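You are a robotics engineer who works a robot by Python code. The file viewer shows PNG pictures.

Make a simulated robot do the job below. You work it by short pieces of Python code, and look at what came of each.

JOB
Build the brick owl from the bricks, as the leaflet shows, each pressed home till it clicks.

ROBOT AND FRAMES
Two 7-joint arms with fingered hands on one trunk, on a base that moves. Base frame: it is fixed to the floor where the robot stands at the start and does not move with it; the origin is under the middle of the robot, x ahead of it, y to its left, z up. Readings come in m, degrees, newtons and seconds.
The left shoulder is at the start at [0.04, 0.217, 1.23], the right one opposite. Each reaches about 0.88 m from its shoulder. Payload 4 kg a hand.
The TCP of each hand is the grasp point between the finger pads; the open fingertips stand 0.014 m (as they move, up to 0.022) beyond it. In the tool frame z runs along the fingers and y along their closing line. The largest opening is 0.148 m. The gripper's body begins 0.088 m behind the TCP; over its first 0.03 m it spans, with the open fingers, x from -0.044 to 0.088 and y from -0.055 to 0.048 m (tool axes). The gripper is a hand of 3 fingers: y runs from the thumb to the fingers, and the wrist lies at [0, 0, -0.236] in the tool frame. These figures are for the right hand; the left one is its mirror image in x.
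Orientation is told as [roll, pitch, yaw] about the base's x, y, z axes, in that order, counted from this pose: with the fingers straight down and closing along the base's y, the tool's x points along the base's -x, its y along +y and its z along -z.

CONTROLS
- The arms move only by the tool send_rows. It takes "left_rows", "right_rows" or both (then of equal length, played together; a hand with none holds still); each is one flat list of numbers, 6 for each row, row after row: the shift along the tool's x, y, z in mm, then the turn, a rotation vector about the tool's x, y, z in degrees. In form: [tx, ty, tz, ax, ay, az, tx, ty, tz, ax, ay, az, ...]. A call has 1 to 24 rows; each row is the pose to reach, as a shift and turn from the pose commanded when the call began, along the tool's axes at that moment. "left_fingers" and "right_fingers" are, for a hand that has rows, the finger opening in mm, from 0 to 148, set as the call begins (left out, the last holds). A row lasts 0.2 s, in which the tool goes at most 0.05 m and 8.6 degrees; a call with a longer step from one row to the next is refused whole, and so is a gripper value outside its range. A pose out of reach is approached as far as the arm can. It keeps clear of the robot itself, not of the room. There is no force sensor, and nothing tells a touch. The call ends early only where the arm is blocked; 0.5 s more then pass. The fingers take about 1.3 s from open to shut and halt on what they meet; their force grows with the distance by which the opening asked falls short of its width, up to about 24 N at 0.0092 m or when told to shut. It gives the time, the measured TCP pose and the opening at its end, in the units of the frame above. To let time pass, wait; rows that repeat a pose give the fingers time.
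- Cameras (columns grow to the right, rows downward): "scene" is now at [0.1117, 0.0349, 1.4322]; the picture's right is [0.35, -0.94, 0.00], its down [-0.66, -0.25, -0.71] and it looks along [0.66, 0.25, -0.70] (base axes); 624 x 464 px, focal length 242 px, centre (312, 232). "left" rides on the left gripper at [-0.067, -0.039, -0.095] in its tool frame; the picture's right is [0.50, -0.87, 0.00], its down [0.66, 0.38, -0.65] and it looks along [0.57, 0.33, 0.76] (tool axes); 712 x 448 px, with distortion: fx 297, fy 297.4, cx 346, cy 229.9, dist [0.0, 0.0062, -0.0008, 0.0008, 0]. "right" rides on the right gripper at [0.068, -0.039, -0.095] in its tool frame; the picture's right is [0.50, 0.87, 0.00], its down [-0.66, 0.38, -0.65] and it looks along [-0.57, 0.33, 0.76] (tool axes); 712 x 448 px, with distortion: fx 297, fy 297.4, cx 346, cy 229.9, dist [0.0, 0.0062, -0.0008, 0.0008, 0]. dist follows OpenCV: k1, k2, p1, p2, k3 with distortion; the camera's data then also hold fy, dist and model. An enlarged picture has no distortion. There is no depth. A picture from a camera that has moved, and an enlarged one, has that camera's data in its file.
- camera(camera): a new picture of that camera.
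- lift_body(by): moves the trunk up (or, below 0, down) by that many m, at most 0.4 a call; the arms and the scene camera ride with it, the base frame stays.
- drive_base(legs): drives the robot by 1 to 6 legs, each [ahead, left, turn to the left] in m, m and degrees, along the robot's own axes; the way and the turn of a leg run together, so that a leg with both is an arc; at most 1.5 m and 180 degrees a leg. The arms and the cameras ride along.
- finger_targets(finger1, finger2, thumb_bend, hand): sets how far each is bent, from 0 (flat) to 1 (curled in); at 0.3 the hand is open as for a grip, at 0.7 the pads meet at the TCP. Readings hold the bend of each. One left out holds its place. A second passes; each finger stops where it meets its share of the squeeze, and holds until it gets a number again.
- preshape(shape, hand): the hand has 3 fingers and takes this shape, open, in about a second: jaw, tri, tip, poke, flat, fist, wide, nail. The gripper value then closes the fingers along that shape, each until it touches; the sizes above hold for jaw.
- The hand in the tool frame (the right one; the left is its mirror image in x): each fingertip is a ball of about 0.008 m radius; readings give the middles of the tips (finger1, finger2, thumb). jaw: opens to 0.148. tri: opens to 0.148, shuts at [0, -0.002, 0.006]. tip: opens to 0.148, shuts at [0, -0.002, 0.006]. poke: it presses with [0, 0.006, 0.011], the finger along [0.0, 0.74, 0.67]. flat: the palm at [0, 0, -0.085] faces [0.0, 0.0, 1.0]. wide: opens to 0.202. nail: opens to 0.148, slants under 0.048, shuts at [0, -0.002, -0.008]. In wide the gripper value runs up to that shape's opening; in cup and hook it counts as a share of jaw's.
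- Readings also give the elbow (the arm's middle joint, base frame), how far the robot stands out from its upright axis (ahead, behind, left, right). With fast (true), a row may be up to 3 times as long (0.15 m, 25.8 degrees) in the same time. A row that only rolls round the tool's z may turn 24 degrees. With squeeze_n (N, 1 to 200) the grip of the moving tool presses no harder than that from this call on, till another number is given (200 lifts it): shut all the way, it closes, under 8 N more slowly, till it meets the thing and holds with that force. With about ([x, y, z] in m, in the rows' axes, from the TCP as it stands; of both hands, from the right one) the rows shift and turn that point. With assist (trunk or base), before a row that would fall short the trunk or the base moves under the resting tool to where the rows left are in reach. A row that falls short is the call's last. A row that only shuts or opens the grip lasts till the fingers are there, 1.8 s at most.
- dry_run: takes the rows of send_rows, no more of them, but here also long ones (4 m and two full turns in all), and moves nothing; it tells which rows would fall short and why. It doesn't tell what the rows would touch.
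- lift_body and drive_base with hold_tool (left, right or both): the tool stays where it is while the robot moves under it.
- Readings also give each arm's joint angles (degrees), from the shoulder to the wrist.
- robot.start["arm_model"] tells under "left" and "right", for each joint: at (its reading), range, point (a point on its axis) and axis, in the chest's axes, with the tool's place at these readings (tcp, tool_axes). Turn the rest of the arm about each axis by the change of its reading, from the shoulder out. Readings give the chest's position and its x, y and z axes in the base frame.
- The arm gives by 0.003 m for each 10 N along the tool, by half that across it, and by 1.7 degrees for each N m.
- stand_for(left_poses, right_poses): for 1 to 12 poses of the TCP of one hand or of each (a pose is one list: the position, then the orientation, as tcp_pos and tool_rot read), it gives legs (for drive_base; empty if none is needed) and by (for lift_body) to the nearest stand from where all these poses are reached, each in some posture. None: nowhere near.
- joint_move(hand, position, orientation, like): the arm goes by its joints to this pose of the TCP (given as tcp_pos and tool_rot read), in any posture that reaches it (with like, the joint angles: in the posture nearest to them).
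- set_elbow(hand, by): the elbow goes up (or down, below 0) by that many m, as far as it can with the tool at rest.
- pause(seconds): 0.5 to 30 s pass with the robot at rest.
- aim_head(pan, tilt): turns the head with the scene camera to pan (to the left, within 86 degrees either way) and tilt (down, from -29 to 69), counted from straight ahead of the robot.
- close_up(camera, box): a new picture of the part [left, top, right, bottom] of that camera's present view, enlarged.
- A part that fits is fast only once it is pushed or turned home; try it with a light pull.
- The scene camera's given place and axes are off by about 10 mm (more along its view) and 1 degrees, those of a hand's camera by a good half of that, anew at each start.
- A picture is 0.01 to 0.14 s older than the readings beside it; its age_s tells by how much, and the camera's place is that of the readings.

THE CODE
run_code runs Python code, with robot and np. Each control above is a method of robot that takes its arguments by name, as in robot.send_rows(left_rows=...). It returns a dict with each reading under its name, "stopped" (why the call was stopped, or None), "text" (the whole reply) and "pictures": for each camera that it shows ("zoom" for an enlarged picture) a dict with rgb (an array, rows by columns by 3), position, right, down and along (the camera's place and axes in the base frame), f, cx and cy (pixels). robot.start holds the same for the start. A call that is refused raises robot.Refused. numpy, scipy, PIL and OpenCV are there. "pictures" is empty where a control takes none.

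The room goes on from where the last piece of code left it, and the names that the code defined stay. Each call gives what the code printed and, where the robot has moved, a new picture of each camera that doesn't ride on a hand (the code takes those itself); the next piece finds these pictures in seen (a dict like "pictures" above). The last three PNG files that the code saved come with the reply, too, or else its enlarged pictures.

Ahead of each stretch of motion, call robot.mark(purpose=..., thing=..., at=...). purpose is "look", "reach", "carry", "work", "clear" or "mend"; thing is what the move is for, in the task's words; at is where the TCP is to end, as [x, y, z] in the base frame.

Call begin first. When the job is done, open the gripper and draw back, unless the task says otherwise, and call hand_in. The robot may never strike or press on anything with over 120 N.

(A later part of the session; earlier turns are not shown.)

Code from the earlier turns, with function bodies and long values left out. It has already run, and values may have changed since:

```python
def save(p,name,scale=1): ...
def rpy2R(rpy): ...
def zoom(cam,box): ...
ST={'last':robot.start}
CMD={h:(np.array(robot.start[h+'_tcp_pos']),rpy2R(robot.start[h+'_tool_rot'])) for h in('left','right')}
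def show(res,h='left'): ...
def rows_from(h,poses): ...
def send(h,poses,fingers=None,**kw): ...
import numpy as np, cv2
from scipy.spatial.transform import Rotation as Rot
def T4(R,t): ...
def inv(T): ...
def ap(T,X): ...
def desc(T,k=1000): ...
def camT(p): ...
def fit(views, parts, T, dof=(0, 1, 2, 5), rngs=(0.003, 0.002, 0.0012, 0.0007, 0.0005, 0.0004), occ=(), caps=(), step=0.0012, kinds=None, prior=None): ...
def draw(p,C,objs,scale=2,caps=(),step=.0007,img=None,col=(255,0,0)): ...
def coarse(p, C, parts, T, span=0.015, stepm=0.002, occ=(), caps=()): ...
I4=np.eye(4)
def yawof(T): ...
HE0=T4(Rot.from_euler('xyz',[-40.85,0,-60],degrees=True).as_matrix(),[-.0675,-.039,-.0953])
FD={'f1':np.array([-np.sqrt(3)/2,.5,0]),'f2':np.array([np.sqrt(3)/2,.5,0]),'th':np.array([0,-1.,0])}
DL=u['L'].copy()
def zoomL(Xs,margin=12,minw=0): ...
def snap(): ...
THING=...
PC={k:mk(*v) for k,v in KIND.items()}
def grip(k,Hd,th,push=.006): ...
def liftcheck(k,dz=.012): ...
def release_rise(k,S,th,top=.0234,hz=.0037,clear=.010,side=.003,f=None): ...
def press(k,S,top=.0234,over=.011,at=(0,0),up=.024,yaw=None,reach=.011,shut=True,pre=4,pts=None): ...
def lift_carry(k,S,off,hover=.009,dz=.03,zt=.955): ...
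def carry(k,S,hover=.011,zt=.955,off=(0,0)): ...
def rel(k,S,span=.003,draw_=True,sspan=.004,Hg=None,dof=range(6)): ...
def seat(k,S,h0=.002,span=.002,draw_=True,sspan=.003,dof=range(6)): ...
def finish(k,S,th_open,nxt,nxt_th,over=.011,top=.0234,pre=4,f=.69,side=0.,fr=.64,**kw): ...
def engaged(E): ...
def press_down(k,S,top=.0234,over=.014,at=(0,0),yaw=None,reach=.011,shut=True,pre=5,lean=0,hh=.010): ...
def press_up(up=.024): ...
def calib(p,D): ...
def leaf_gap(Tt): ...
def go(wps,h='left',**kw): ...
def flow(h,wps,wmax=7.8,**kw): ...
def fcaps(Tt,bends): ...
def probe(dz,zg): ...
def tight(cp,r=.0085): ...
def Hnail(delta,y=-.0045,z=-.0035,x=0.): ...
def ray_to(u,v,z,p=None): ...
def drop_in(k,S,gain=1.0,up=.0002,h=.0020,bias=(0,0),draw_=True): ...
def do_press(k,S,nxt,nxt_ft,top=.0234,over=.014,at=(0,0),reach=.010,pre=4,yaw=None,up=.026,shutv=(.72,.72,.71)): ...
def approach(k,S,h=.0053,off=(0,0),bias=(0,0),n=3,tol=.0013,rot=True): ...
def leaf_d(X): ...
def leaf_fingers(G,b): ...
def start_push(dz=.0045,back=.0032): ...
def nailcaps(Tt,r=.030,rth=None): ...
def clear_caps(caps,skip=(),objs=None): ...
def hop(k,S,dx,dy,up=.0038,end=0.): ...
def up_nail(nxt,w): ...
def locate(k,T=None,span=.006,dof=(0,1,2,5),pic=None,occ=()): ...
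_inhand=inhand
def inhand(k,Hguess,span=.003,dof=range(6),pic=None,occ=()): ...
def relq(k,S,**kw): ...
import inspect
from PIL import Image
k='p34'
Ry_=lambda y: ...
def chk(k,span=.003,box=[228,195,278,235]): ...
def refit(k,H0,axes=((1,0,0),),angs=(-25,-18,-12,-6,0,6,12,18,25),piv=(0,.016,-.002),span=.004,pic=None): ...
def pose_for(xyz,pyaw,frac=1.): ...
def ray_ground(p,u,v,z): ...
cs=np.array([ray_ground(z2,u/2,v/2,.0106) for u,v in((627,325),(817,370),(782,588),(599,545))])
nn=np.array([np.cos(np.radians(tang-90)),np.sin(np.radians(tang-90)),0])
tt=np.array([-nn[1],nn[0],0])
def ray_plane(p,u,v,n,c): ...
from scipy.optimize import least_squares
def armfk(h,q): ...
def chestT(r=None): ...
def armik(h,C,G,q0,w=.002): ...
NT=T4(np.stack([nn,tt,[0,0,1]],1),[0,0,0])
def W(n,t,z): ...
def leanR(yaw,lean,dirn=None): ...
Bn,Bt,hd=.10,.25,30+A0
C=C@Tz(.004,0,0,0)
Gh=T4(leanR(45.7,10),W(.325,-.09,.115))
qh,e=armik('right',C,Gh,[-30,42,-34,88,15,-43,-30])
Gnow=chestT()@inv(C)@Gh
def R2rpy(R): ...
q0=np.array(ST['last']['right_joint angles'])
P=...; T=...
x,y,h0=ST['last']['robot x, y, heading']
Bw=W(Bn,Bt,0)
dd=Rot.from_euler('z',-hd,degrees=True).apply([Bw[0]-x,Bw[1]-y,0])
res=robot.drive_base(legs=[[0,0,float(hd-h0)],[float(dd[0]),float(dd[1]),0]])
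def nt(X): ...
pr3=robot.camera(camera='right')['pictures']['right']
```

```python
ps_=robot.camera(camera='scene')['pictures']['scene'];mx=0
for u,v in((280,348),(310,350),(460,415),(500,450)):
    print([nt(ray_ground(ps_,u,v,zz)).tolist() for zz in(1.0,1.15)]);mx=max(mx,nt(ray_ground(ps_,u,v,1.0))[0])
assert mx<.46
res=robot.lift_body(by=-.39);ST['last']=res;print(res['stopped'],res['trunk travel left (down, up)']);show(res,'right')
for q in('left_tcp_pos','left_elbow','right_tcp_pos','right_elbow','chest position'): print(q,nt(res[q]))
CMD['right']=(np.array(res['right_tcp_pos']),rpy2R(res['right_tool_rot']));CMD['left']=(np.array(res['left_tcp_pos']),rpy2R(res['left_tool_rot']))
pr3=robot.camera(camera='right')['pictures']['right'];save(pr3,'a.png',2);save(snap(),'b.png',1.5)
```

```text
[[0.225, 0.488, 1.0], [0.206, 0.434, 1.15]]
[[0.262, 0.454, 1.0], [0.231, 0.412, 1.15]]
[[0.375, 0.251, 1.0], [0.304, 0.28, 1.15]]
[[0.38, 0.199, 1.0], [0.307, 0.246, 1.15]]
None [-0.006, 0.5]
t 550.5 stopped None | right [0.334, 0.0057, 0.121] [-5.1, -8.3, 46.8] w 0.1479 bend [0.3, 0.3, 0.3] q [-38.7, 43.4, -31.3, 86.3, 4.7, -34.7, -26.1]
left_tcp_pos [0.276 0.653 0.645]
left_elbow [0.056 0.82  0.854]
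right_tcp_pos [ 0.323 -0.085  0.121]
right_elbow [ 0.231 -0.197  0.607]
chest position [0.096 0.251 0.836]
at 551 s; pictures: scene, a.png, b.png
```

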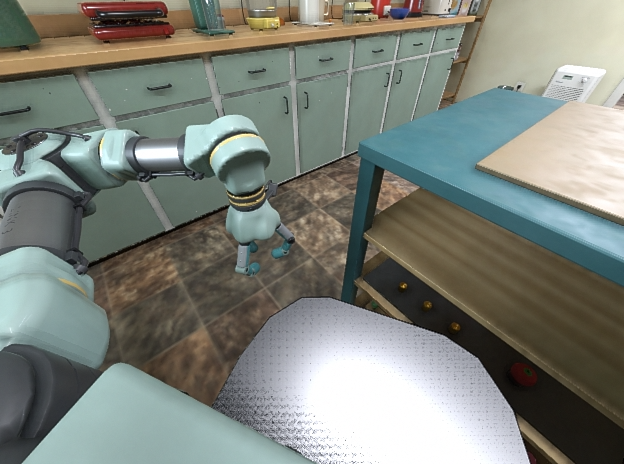

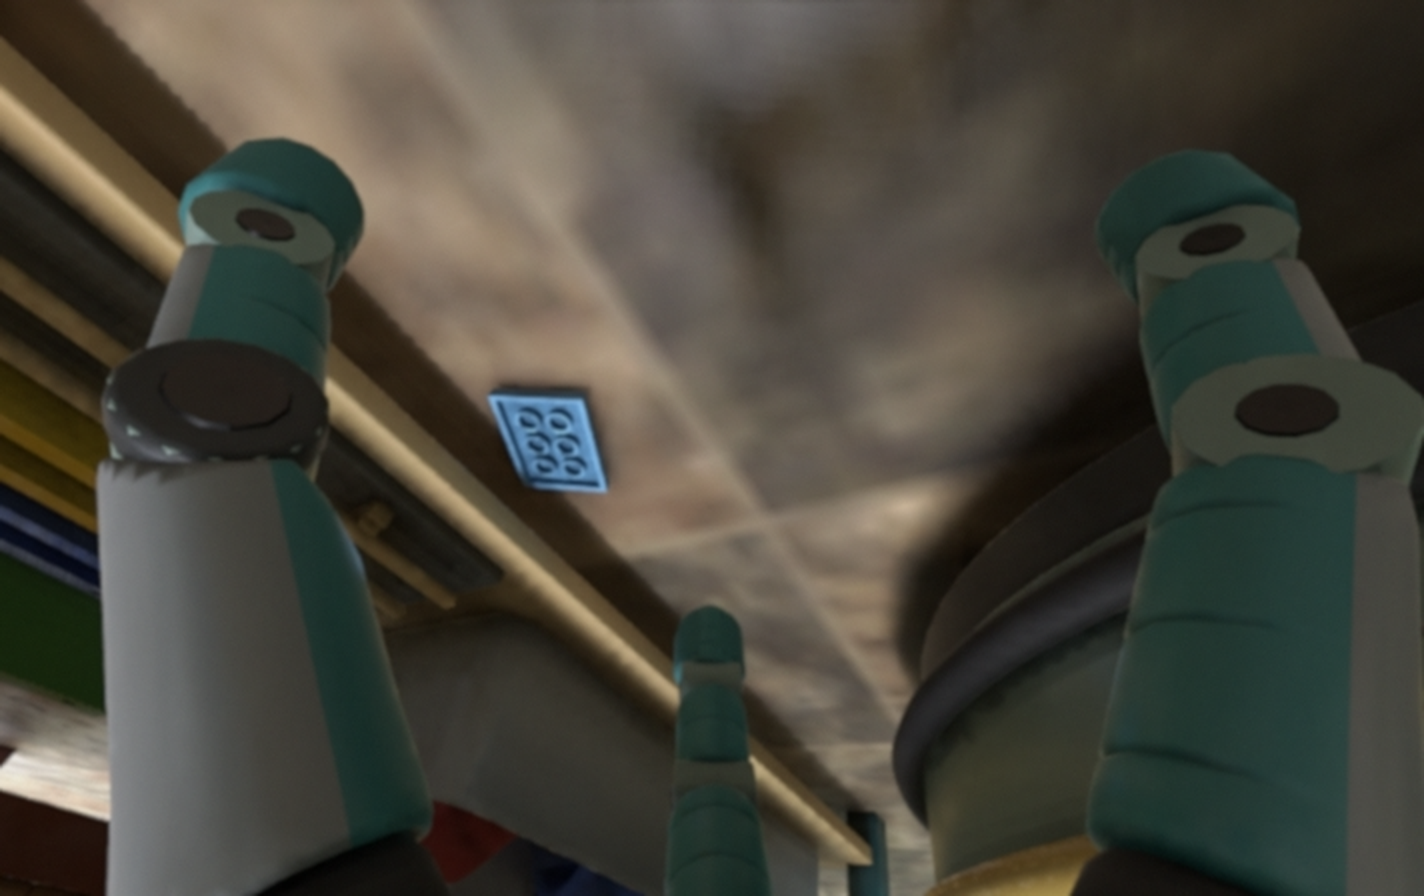

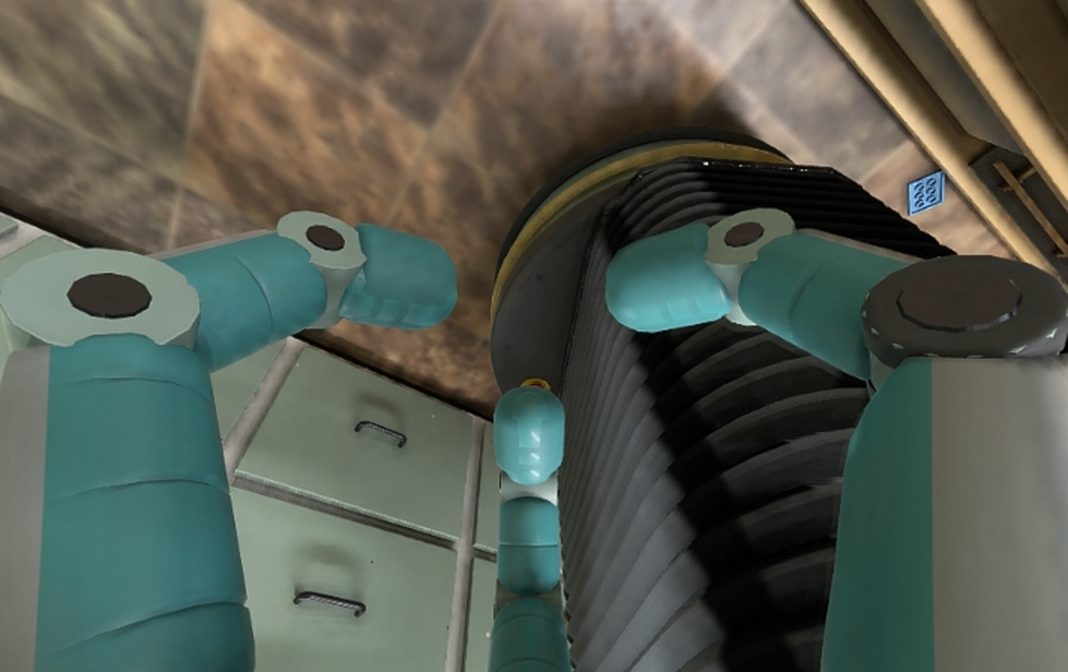

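```python
z5=zoom('right',[215,180,335,256]);save(z5,'a.png',2)
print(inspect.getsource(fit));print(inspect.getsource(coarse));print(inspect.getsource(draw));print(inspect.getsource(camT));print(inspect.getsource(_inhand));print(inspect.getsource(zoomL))
print(type(PC[k]),[a for a in dir(PC[k]) if not a.startswith('__')])
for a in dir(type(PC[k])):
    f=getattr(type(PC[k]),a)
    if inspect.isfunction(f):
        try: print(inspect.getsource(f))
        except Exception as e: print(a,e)
print(desc(DL),desc(HE0))
```

```text
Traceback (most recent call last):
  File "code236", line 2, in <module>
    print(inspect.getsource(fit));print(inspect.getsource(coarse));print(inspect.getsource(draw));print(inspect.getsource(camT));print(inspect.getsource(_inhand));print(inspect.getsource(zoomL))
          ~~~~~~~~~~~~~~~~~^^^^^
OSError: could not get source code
at 551 s; pictures: a.png
```

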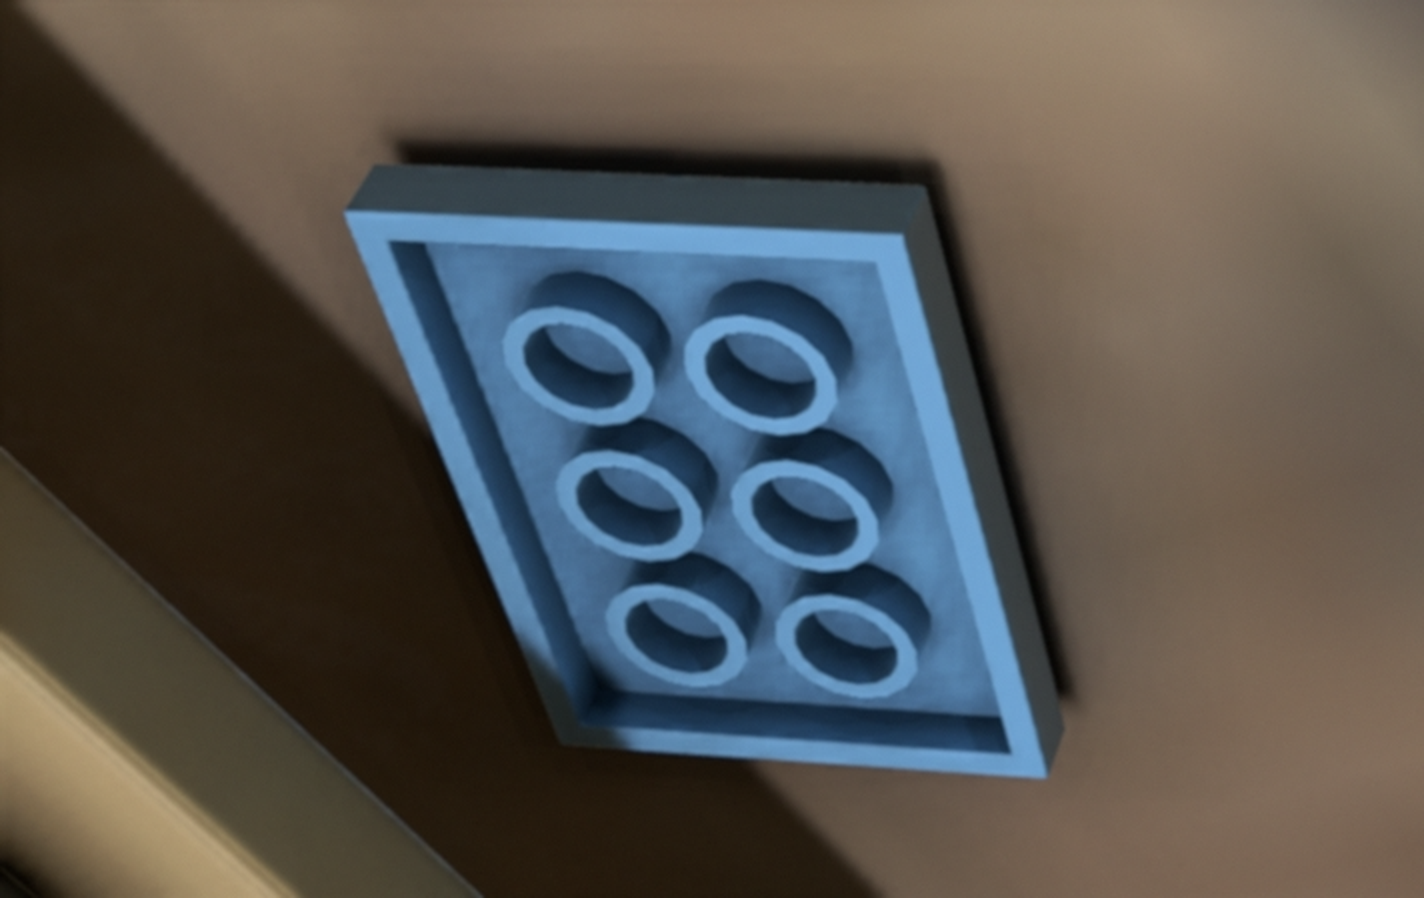

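```python
import cv2
from scipy.ndimage import map_coordinates,gaussian_filter
from PIL import ImageDraw
LX,LY,TH=.03175,.02375,.0064
def projC(p,C,X):
    Xc=ap(inv(C),X);return np.stack([p['cx']+p['f']*Xc[:,0]/Xc[:,2],p['cy']+p['f']*Xc[:,1]/Xc[:,2]],1)
def pnp(p,X,uv):
    K=np.array([[p['f'],0,p['cx']],[0,p['f'],p['cy']],[0,0,1.]]);ok,rv,tv=cv2.solvePnP(np.array(X,float),np.array(uv,float),K,None,flags=cv2.SOLVEPNP_SQPNP)
    rv,tv=cv2.solvePnPRefineLM(np.array(X,float),np.array(uv,float),K,None,rv,tv);T=T4(cv2.Rodrigues(rv)[0],tv.ravel());print('res',np.round(np.abs(projC(p,I4,ap(T,np.array(X)))-uv).max(),2));return T
uv=np.array([(346,211),(904,235),(1045,778),(562,743),(376,166),(925,186),(1063,730)])/2-.25
X=np.array([(-LX,LY,0),(-LX,-LY,0),(LX,-LY,0),(LX,LY,0),(-LX,LY,TH),(-LX,-LY,TH),(LX,-LY,TH)])
Tc=pnp(z5,X,uv);print(desc(camT(z5)@Tc))
X[:,1]*=-1;Tc2=pnp(z5,X,uv);print(desc(camT(z5)@Tc2))
for T in(Tc,Tc2): print(nt((camT(z5)@T)[:3,3]))
print('shadow',[nt(ray_ground(z5,u/2,v/2,0)).tolist() for u,v in((10,0),(890,895))])
for zz in(.03,.045,.06): print(zz,[nt(ray_ground(z5,u/2,v/2,zz)).tolist() for u,v in((0,447),(483,897),(0,628),(300,897))])
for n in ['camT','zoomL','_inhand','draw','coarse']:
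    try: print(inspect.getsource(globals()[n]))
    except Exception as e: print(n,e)
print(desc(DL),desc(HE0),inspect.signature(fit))
```

```text
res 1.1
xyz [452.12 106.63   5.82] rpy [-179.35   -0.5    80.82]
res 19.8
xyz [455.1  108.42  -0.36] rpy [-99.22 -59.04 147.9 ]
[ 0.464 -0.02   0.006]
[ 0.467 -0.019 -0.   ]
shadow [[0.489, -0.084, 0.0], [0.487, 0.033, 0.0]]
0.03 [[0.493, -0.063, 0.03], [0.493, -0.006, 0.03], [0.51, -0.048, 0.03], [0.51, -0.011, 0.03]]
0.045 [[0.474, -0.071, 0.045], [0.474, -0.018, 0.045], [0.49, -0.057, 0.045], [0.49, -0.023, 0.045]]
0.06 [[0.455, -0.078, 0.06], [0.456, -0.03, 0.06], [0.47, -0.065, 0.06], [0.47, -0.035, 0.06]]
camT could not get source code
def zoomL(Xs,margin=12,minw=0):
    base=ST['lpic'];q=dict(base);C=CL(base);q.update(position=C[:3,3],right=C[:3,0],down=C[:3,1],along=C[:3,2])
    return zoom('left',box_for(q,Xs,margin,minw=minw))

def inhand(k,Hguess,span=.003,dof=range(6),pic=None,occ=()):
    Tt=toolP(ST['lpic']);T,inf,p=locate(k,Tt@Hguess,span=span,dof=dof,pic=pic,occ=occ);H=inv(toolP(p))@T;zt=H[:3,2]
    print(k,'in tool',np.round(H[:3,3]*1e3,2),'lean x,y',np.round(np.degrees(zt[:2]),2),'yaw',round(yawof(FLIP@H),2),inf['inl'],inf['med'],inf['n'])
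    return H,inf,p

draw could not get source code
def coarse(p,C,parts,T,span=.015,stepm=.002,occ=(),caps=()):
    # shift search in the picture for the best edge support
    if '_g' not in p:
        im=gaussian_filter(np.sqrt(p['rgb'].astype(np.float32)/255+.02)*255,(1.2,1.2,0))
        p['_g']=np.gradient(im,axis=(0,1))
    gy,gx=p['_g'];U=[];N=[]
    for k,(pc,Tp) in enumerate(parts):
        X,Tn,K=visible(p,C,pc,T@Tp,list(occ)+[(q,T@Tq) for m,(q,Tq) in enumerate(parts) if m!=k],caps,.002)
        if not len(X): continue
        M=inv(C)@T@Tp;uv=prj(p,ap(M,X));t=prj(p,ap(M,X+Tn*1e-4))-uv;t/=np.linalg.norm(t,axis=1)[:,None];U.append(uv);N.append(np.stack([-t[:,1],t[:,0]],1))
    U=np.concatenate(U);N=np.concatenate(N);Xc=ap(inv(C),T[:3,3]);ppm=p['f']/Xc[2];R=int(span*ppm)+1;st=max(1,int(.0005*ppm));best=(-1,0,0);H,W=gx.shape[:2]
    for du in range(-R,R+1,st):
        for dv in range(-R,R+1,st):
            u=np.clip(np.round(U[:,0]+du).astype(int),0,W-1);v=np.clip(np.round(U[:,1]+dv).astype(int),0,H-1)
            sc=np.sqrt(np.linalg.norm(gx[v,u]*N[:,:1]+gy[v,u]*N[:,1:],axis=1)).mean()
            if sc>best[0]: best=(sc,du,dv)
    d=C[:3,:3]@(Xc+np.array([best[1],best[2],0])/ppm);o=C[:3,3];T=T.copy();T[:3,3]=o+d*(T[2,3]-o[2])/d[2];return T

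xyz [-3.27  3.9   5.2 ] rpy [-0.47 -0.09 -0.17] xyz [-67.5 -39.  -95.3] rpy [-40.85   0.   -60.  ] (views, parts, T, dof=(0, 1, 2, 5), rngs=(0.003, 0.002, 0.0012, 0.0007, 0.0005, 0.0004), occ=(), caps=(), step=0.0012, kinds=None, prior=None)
at 551 s; pictures: none, as the robot has not moved
```

```python
sl=robot.start['pictures']['left'];sr=robot.start['pictures']['right']
Image.fromarray(sl['rgb']).resize((1424,896),Image.LANCZOS).save('a.png');Image.fromarray(sr['rgb']).resize((1424,896),Image.LANCZOS).save('b.png')
print({q:sr[q] for q in sr if q!='rgb'})
```

```text
{'position': array([ 0.3143, -0.0244,  1.2518]), 'right': array([-0.4988,  0.8667,  0.0014]), 'down': array([0.657 , 0.3772, 0.6527]), 'along': array([ 0.5652,  0.3265, -0.7576]), 'f': 297.0, 'cx': 346.0, 'cy': 229.9, 'fy': 297.4, 'dist': array([ 0.    ,  0.0062, -0.0008,  0.0008,  0.    ]), 'model': 'radial', 'age_s': 0.114}
at 551 s; pictures: a.png, b.png
```

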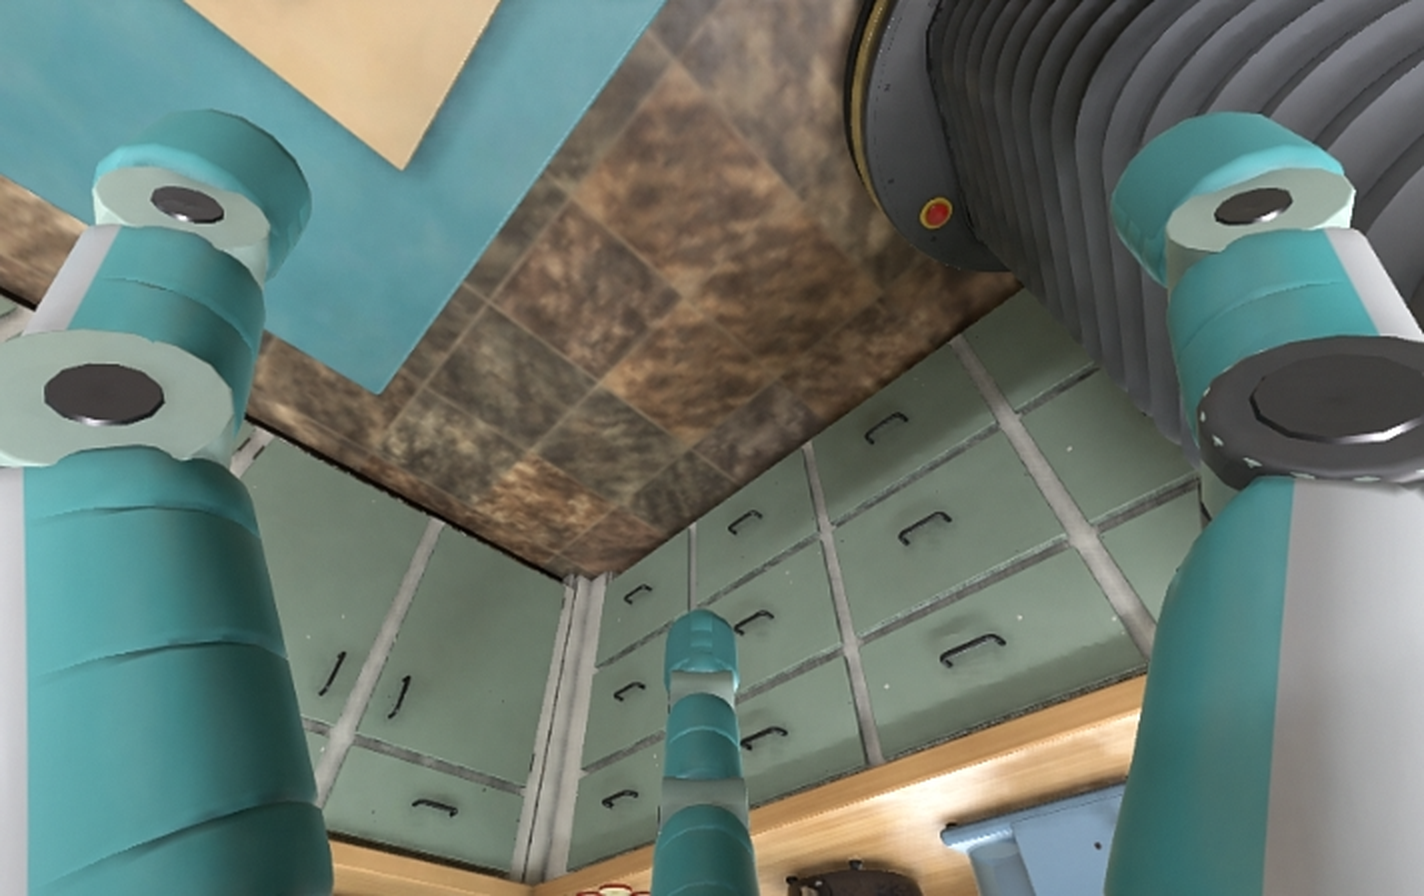

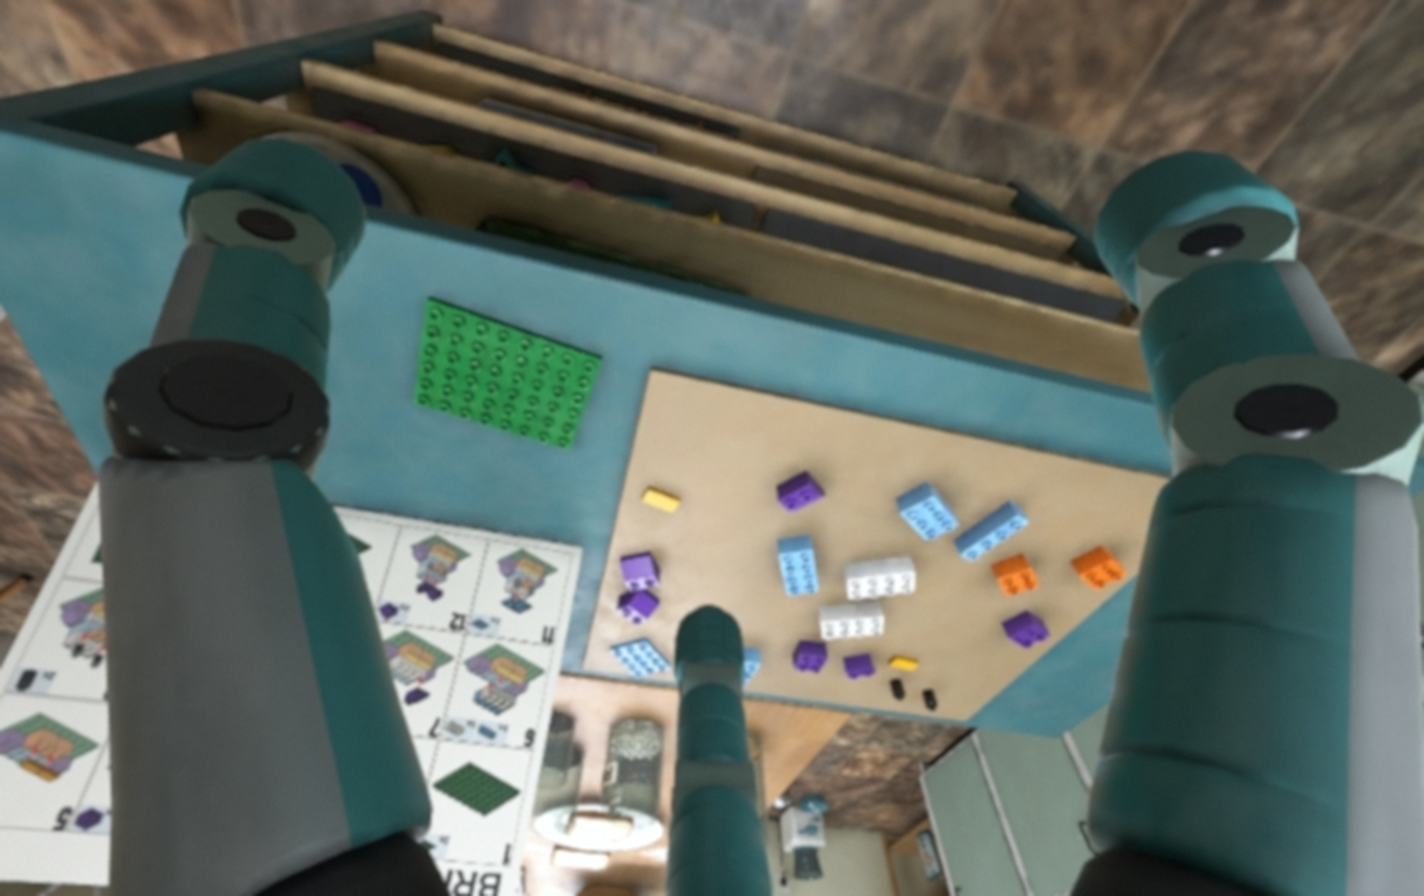

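```python
Kh=np.array([[297,0,346],[0,297.4,229.9],[0,0,1.]]);Dh=np.array([0,.0062,-.0008,.0008,0])
def und(uv): return cv2.undistortPoints((np.array(uv,float)/2-.25).reshape(-1,1,2),Kh,Dh).reshape(-1,2)
uL=und([(187,204),(103,394),(1253,205),(1343,398),(701,610),(703,795)]);uR=und([(1211,239),(1286,409),(266,223),(226,393),(709,606),(714,778)])
HL=HE0@DL;o=HL[:3,3];X=[]
for i,u_ in enumerate(uL):
    d=HL[:3,:3]@np.r_[u_,1]
    if i<4:
        e=np.array(FD['f1' if i<2 else 'th']);n_=np.cross(e,[0,0,1]);n_*=np.sign(n_@o);s=(.0118-o@n_)/(d@n_)
    else:
        e=np.array(FD['f2']);s=((.083 if i==4 else .056)-o@e)/(d@e)
    X.append(o+d*s);print(np.round(X[-1]*1e3,1),round(float(X[-1]@e)*1e3,1))
X=np.array(X)*[-1,1,1]
TR0=T4(rpy2R(robot.start['right_tool_rot']),robot.start['right_tcp_pos']);HR0=inv(TR0)@camT(sr);print('HR0',desc(HR0))
def f(x):
    D=T4(Rot.from_rotvec(x[3:]).as_matrix(),x[:3]);Xc=ap(inv(HR0@D),X);return np.r_[((Xc[:,:2]/Xc[:,2:]-uR)*297).ravel()/1.5,x[:3]/.005,x[3:]/np.radians(.6)]
s=least_squares(f,np.zeros(6));print(np.round(s.x[:3]*1e3,1),np.round(np.degrees(s.x[3:]),2),np.round(s.fun[:12]*1.5,1))
DR=T4(Rot.from_rotvec(s.x[3:]).as_matrix(),s.x[:3])
def CR(p): return camT(p)@DR
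def toolR(p): return camT(p)@inv(HR0)
PF=CR(z5)@Tc;print(desc(PF),nt(PF[:3,3]))
```

```text
[-72.5  28.2 -24.3] 76.9
[-63.3  22.9 -53.9] 66.3
[-11.8 -76.4 -23.4] 76.4
[-11.8 -65.  -53.1] 65.0
[71.5 42.2 12.5] 83.0
[ 47.9  29.  -49.2] 56.0
HR0 xyz [ 68.77 -38.72 -96.76] rpy [-40.92  -0.02  59.98]
[-5.7  4.7 -1.3] [ 0.2   0.03 -0.88] [ 0.4 -0.1 -0.2 -0.2 -0.   0.7 -0.3  0.1 -0.8  0.4  0.8 -0.9]
xyz [457.47 107.87  10.89] rpy [-179.93   -0.16   81.42] [ 0.47  -0.02   0.011]
at 551 s; pictures: none, as the robot has not moved
```

```python
PF=T4(Rot.from_euler('xyz',[180,0,yawof(PF)],degrees=True).as_matrix(),np.r_[PF[:2,3],.0106])
c1=ap(PF,np.array([-.016,-.008,0]));print('press point',nt(c1))
tipR=np.array([.007,.004,.006])
def tip_pose(X,yaw,lean):
    R=leanR(yaw,lean);return (np.array(X)-R@tipR,R)
def goR(wps,n=None,fingers=None,**kw):
    fk={q:kw.pop(q) for q in('squeeze_n',) if q in kw}
    ps=flow('right',wps,**kw);assert len(ps)<=24,len(ps)
    t=robot.dry_run(right_rows=rows_from('right',ps))['text']
    if 'every row is in reach' not in t: print(t);raise RuntimeError('reach')
    res=send('right',ps,fingers=fingers,**fk);show(res,'right');print('tcp',nt(res['right_tcp_pos']),'elbow',nt(res['right_elbow']),'chest z',res['chest position'][2],'cmd-tool',np.round((CMD['right'][0]-res['right_tcp_pos'])*1e3,1));return res
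robot.mark(purpose='mend',thing=THING[k],at=[float(x) for x in tip_pose(c1+[0,0,.006],46,30)[0]])
res=goR([tip_pose(W(.39,-.06,.085),46,20),tip_pose(c1+[0,0,.028]-nn*.004,46,30)],fingers=0,vmax=.018,squeeze_n=200)
pr4=robot.camera(camera='right')['pictures']['right'];save(pr4,'a.png',2);snap();save(zoom('left',[560,70,680,170]),'b.png',1.5);print(res['right_fingertips'])
```

```text
press point [ 0.456 -0.031  0.011]
t 553.5 stopped None | right [0.4469, 0.0927, 0.047] [-16.5, -25.7, 50.1] w 0.0888 bend [0.48, 0.47, 0.45] q [-20.8, 19.1, -8.7, 52.4, -44.0, -12.4, -23.4]
tcp [ 0.455 -0.032  0.047] elbow [ 0.22  -0.061  0.505] chest z 0.8366 cmd-tool [0.2 0.6 0.8]
[[0.0429, 0.0251, 0.0067], [-0.0435, 0.025, 0.0067], [0.0002, -0.0542, 0.0066]]
at 554 s; pictures: scene, a.png, b.png
```

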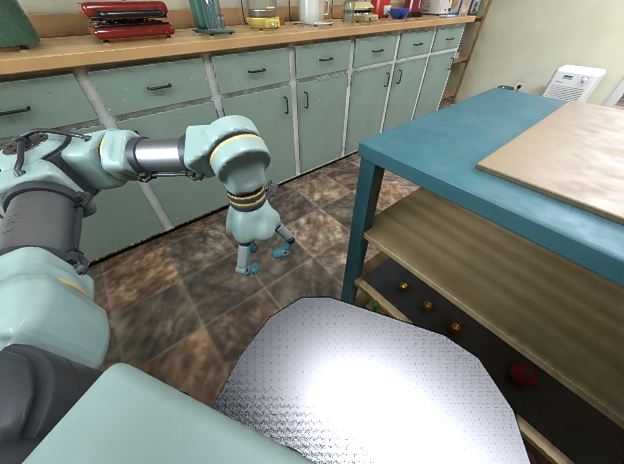

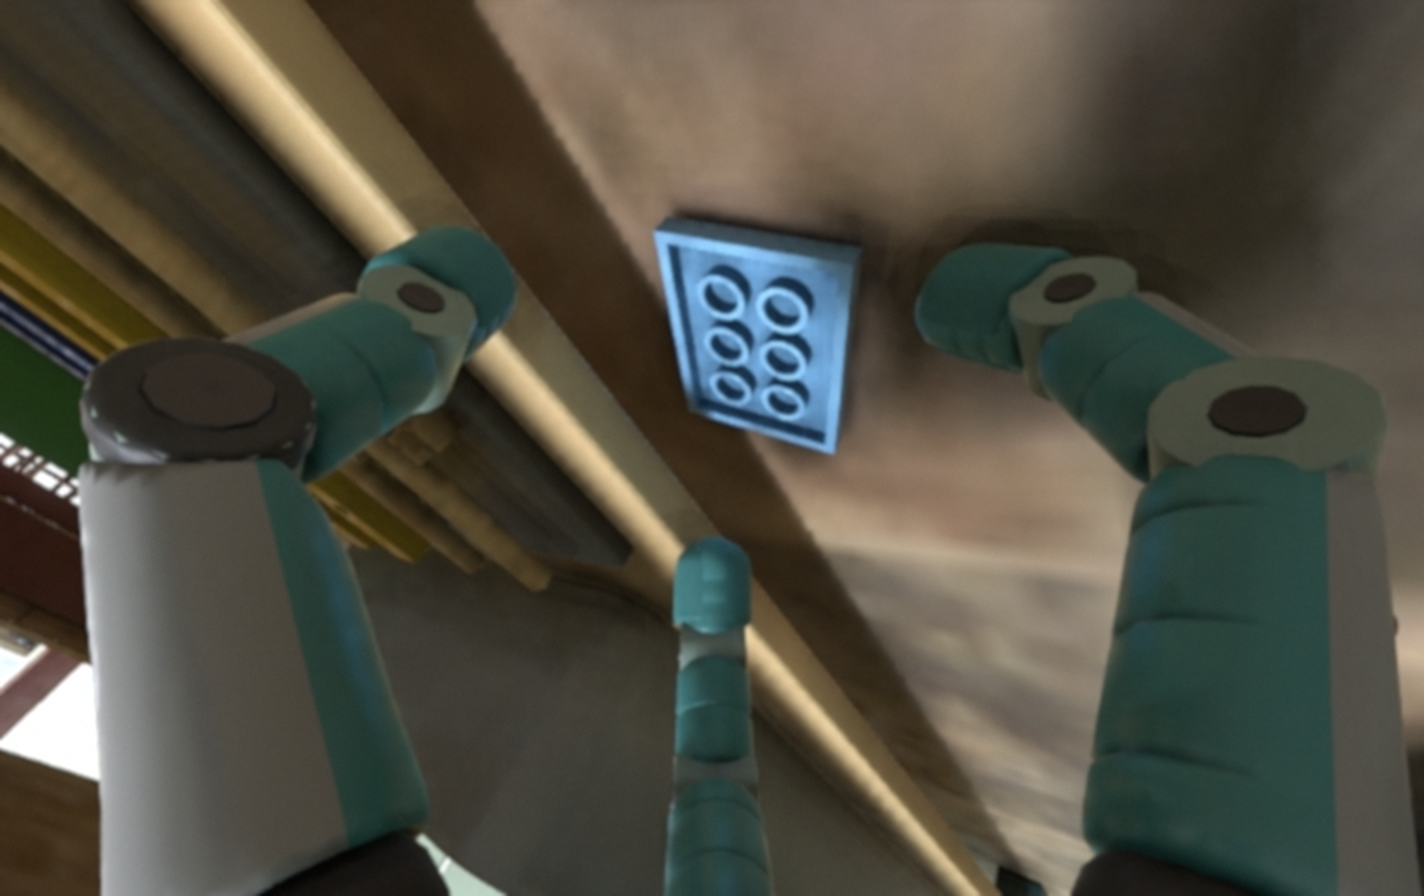

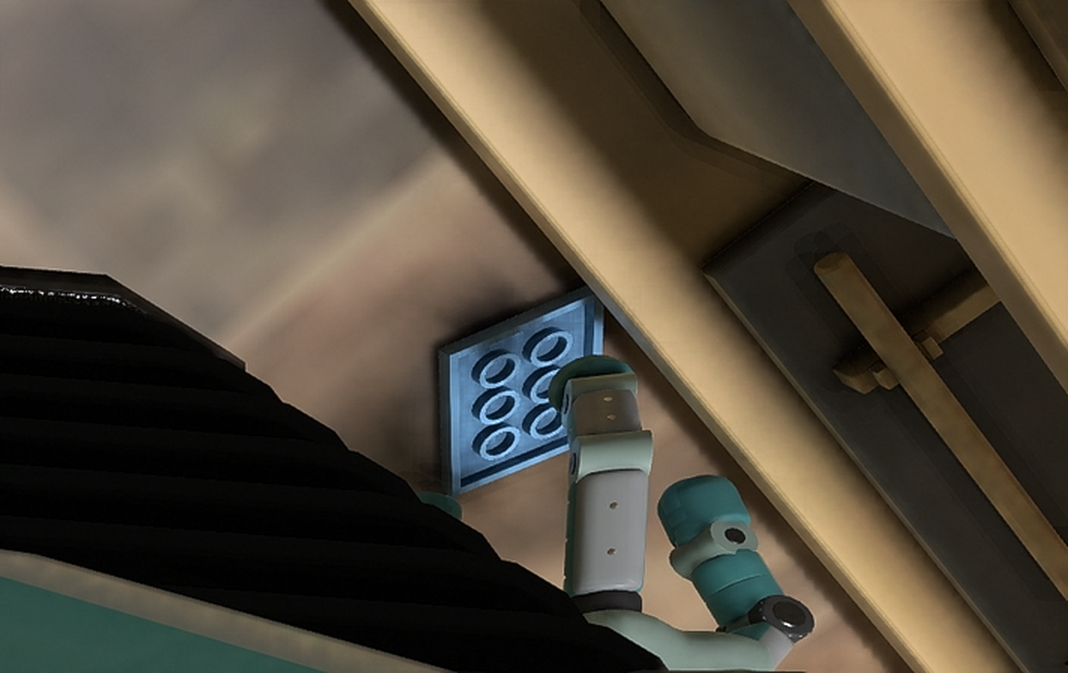

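```python
Tr=toolR(pr4);print(nt(ap(Tr,np.array(res['right_fingertips']))))
print(res['text'][-900:])
z6=zoom('right',[290,80,470,240]);save(z6,'a.png',2)
save(zoom('right',[0,0,712,448]),'b.png',2)
```

```text
[[ 0.417 -0.03   0.017]
 [ 0.482  0.014  0.054]
 [ 0.484 -0.077  0.056]]
 [[-0.0243, 0.0148, -0.0073], [0.0246, 0.0137, -0.0081], [-0.0004, -0.0274, -0.0083]]
left_joint angles: [93.4, 57.7, -84.4, 132.3, -122.3, 116.9, -20.0]
left_elbow: [-0.1717, 0.8067, 0.8533]
right_tcp_pos: [0.4469, 0.0927, 0.047]
right_tool_rot: [-16.5, -25.7, 50.1]
right_gripper_width: 0.0888
right_shape: jaw
right_bend: [0.48, 0.47, 0.45]
right_fingertips: [[0.0429, 0.0251, 0.0067], [-0.0435, 0.025, 0.0067], [0.0002, -0.0542, 0.0066]]
right_joint angles: [-20.8, 19.1, -8.7, 52.4, -44.0, -12.4, -23.4]
right_elbow: [0.2284, 0.0007, 0.5054]
right joints allow a turn about the tool's z of: [240.0, -250.0]
trunk travel left (down, up): [-0.006, 0.5]
robot x, y, heading: [0.0218, 0.2651, 46.7]
stands out: [0.471, 0.276, 0.575, 0.494]
chest position: [0.024, 0.2676, 0.8366]
chest axes: [[0.6874, 0.7263, -0.0021], [-0.7263, 0.6874, -0.0003], [0.0012, 0.0017, 1.0]]
head pan, tilt: [20.5, 44.6]
at 556 s; pictures: a.png, b.png
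```

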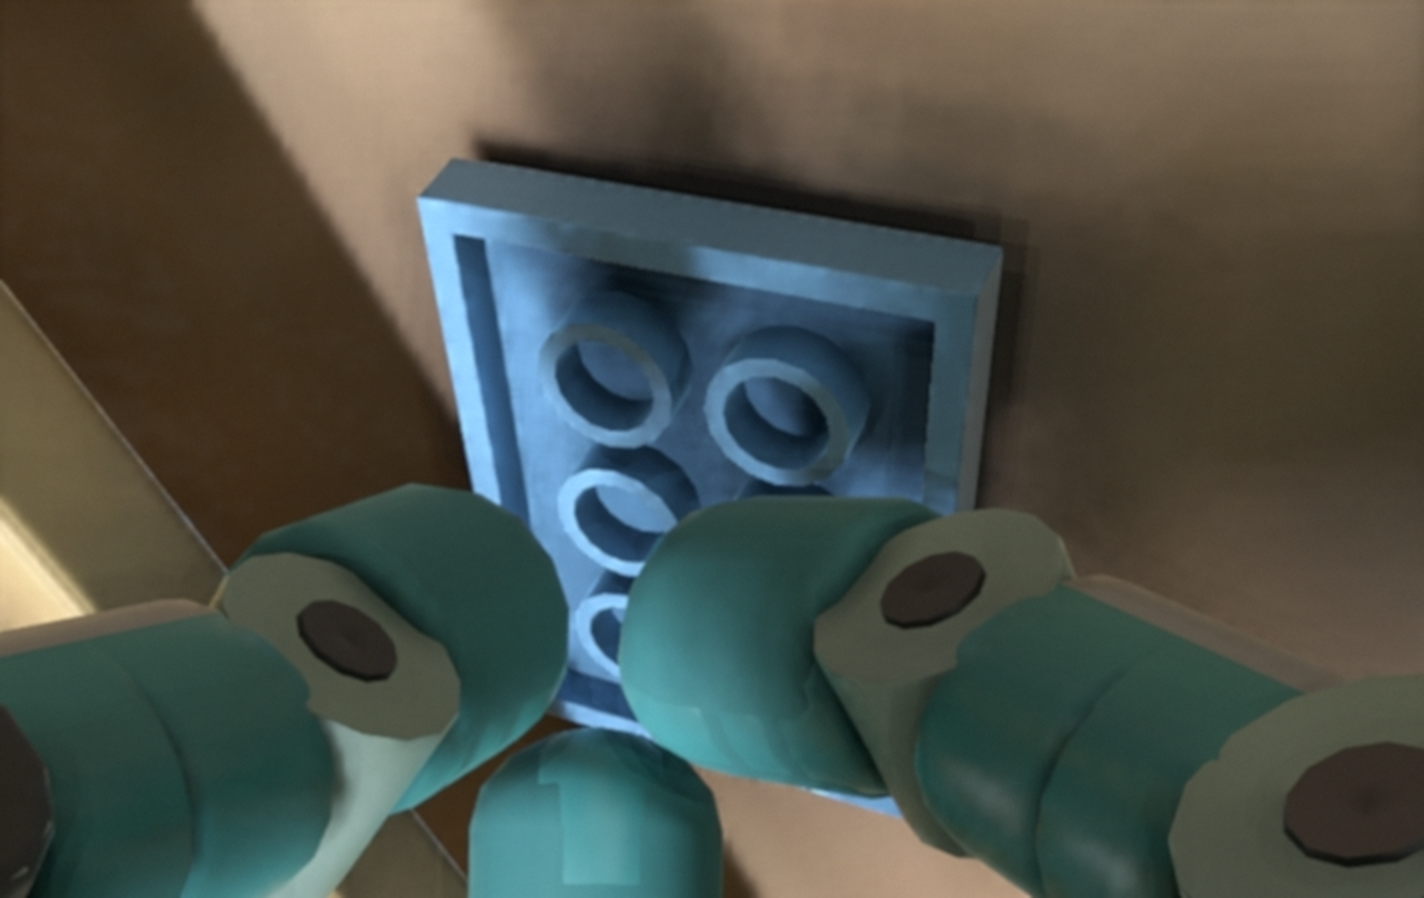

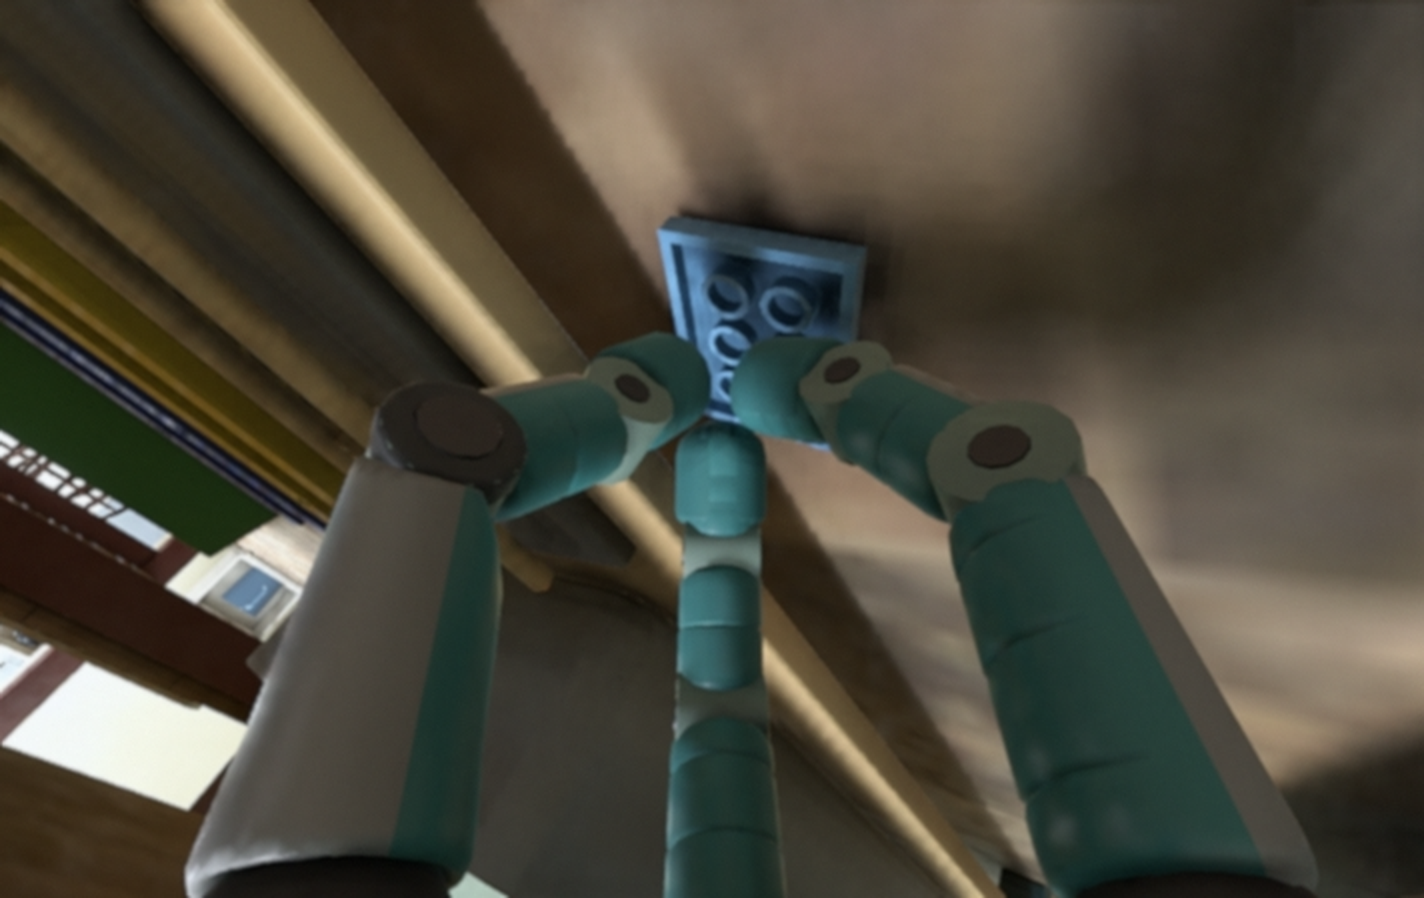

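```python
dv=nn*-.78+tt*-.62;zc=.0045
wps=[tip_pose(c1+[0,0,.014],46,30),tip_pose(c1+[0,0,zc+.001],46,30),tip_pose(c1+dv*.002+[0,0,zc],46,30),tip_pose(c1+dv*.012+[0,0,zc],46,29.5),tip_pose(c1+dv*.028+[0,0,zc],46,28),tip_pose(c1+dv*.045+[0,0,zc],46,26)]
print(robot.dry_run(right_rows=rows_from('right',wps))['text'][:40])
res=send('right',wps);show(res,'right');print('cmd-tool',np.round((CMD['right'][0]-res['right_tcp_pos'])*1e3,1),'chest',res['chest position'])
pr4=robot.camera(camera='right')['pictures']['right'];print(nt(ap(toolR(pr4),np.array(res['right_fingertips']))));save(zoom('right',[230,90,490,254]),'a.png',2)
```

```text
every row is in reach
right fingertips a
t 558.1 stopped None | right [0.4268, 0.0579, 0.025] [-14.0, -22.8, 49.1] w 0.0001 bend [0.71, 0.71, 0.7] q [-19.0, 16.1, 1.0, 41.2, -61.8, -0.2, -20.4]
cmd-tool [-1.4  0.3 -1. ] chest [0.024, 0.2686, 0.8361]
[[ 0.428 -0.059  0.019]
 [ 0.436 -0.053  0.022]
 [ 0.434 -0.063  0.021]]
at 558 s; pictures: scene, a.png
```

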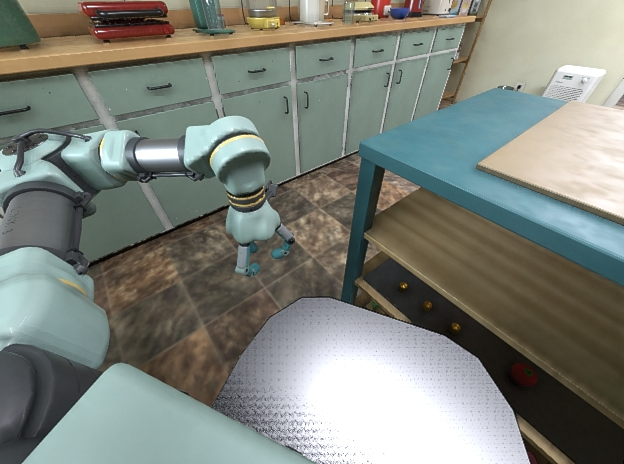

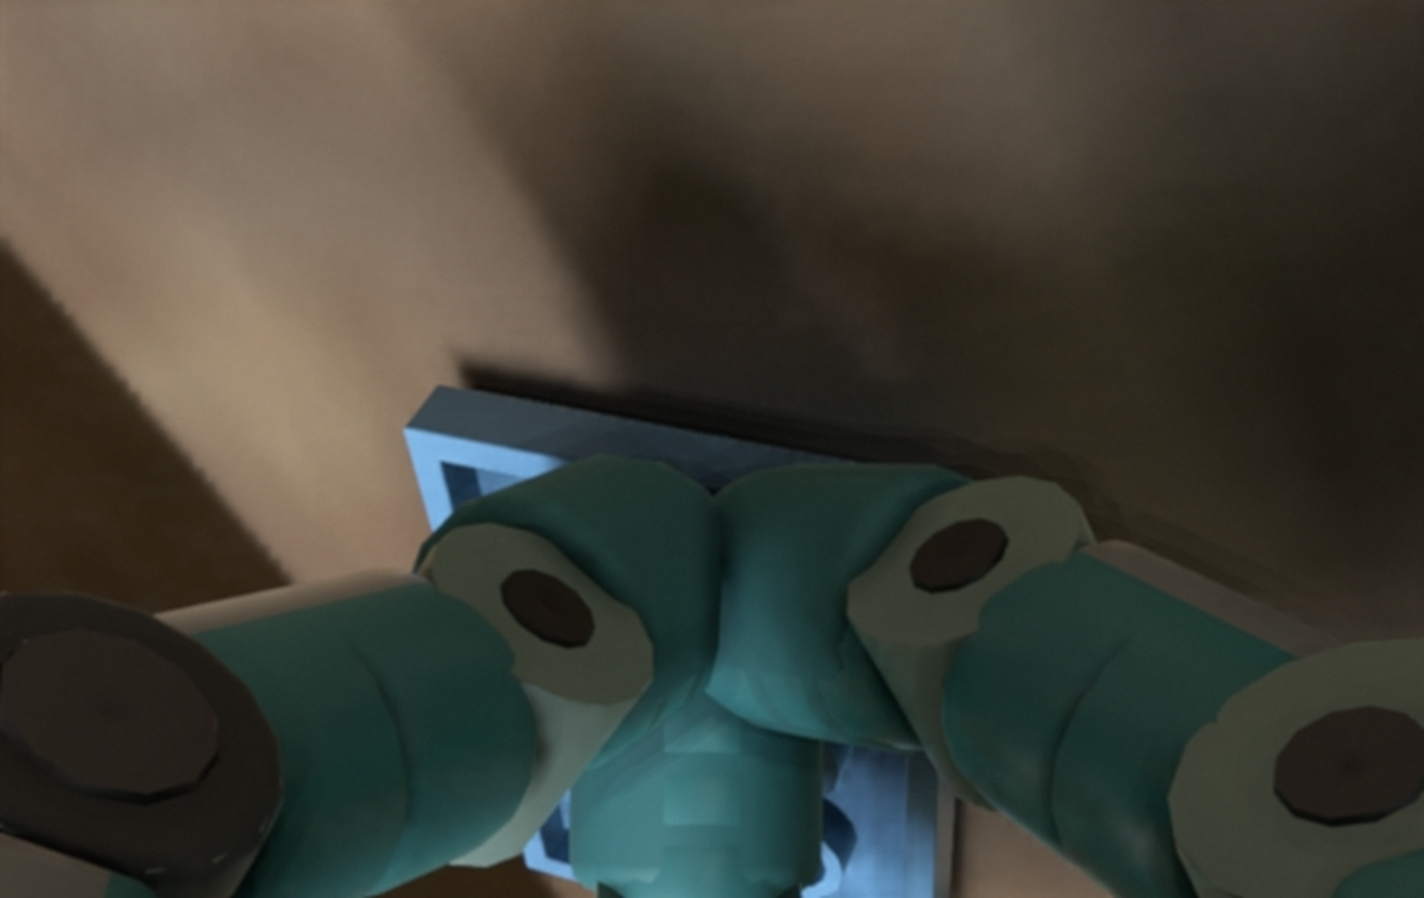

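```python
wps=[tip_pose(c1+dv*s+[0,0,zc-.0003],46,l) for s,l in((.055,25),(.072,23),(.090,21),(.108,19),(.121,17.5),(.126,17))]
wps+=[tip_pose(c1+dv*.126+[0,0,zz],yw,l) for zz,yw,l in((.012,46,16),(.026,43,13),(.040,38,10))]
print(robot.dry_run(right_rows=rows_from('right',wps))['text'][:200])
res=send('right',wps);show(res,'right');print('cmd-tool',np.round((CMD['right'][0]-res['right_tcp_pos'])*1e3,1),'chest',res['chest position'],nt(res['right_elbow']))
pr4=robot.camera(camera='right')['pictures']['right'];z7=zoom('right',[260,60,460,260]);save(z7,'a.png',2)
```

```text
every row is in reach
right fingertips at the last pose, as now bent (base frame): [[0.378, -0.01, 0.051], [0.386, -0.003, 0.053], [0.386, -0.013, 0.052]]
t 560.5 stopped None | right [0.3808, -0.0096, 0.0576] [-3.9, -9.5, 38.5] w 0.0001 bend [0.71, 0.71, 0.7] q [-20.2, 42.9, -51.8, 60.6, -7.7, -17.8, -2.6]
cmd-tool [-0.2  1.9  0.3] chest [0.0243, 0.269, 0.8369] [ 0.289 -0.155  0.565]
at 561 s; pictures: scene, a.png
```

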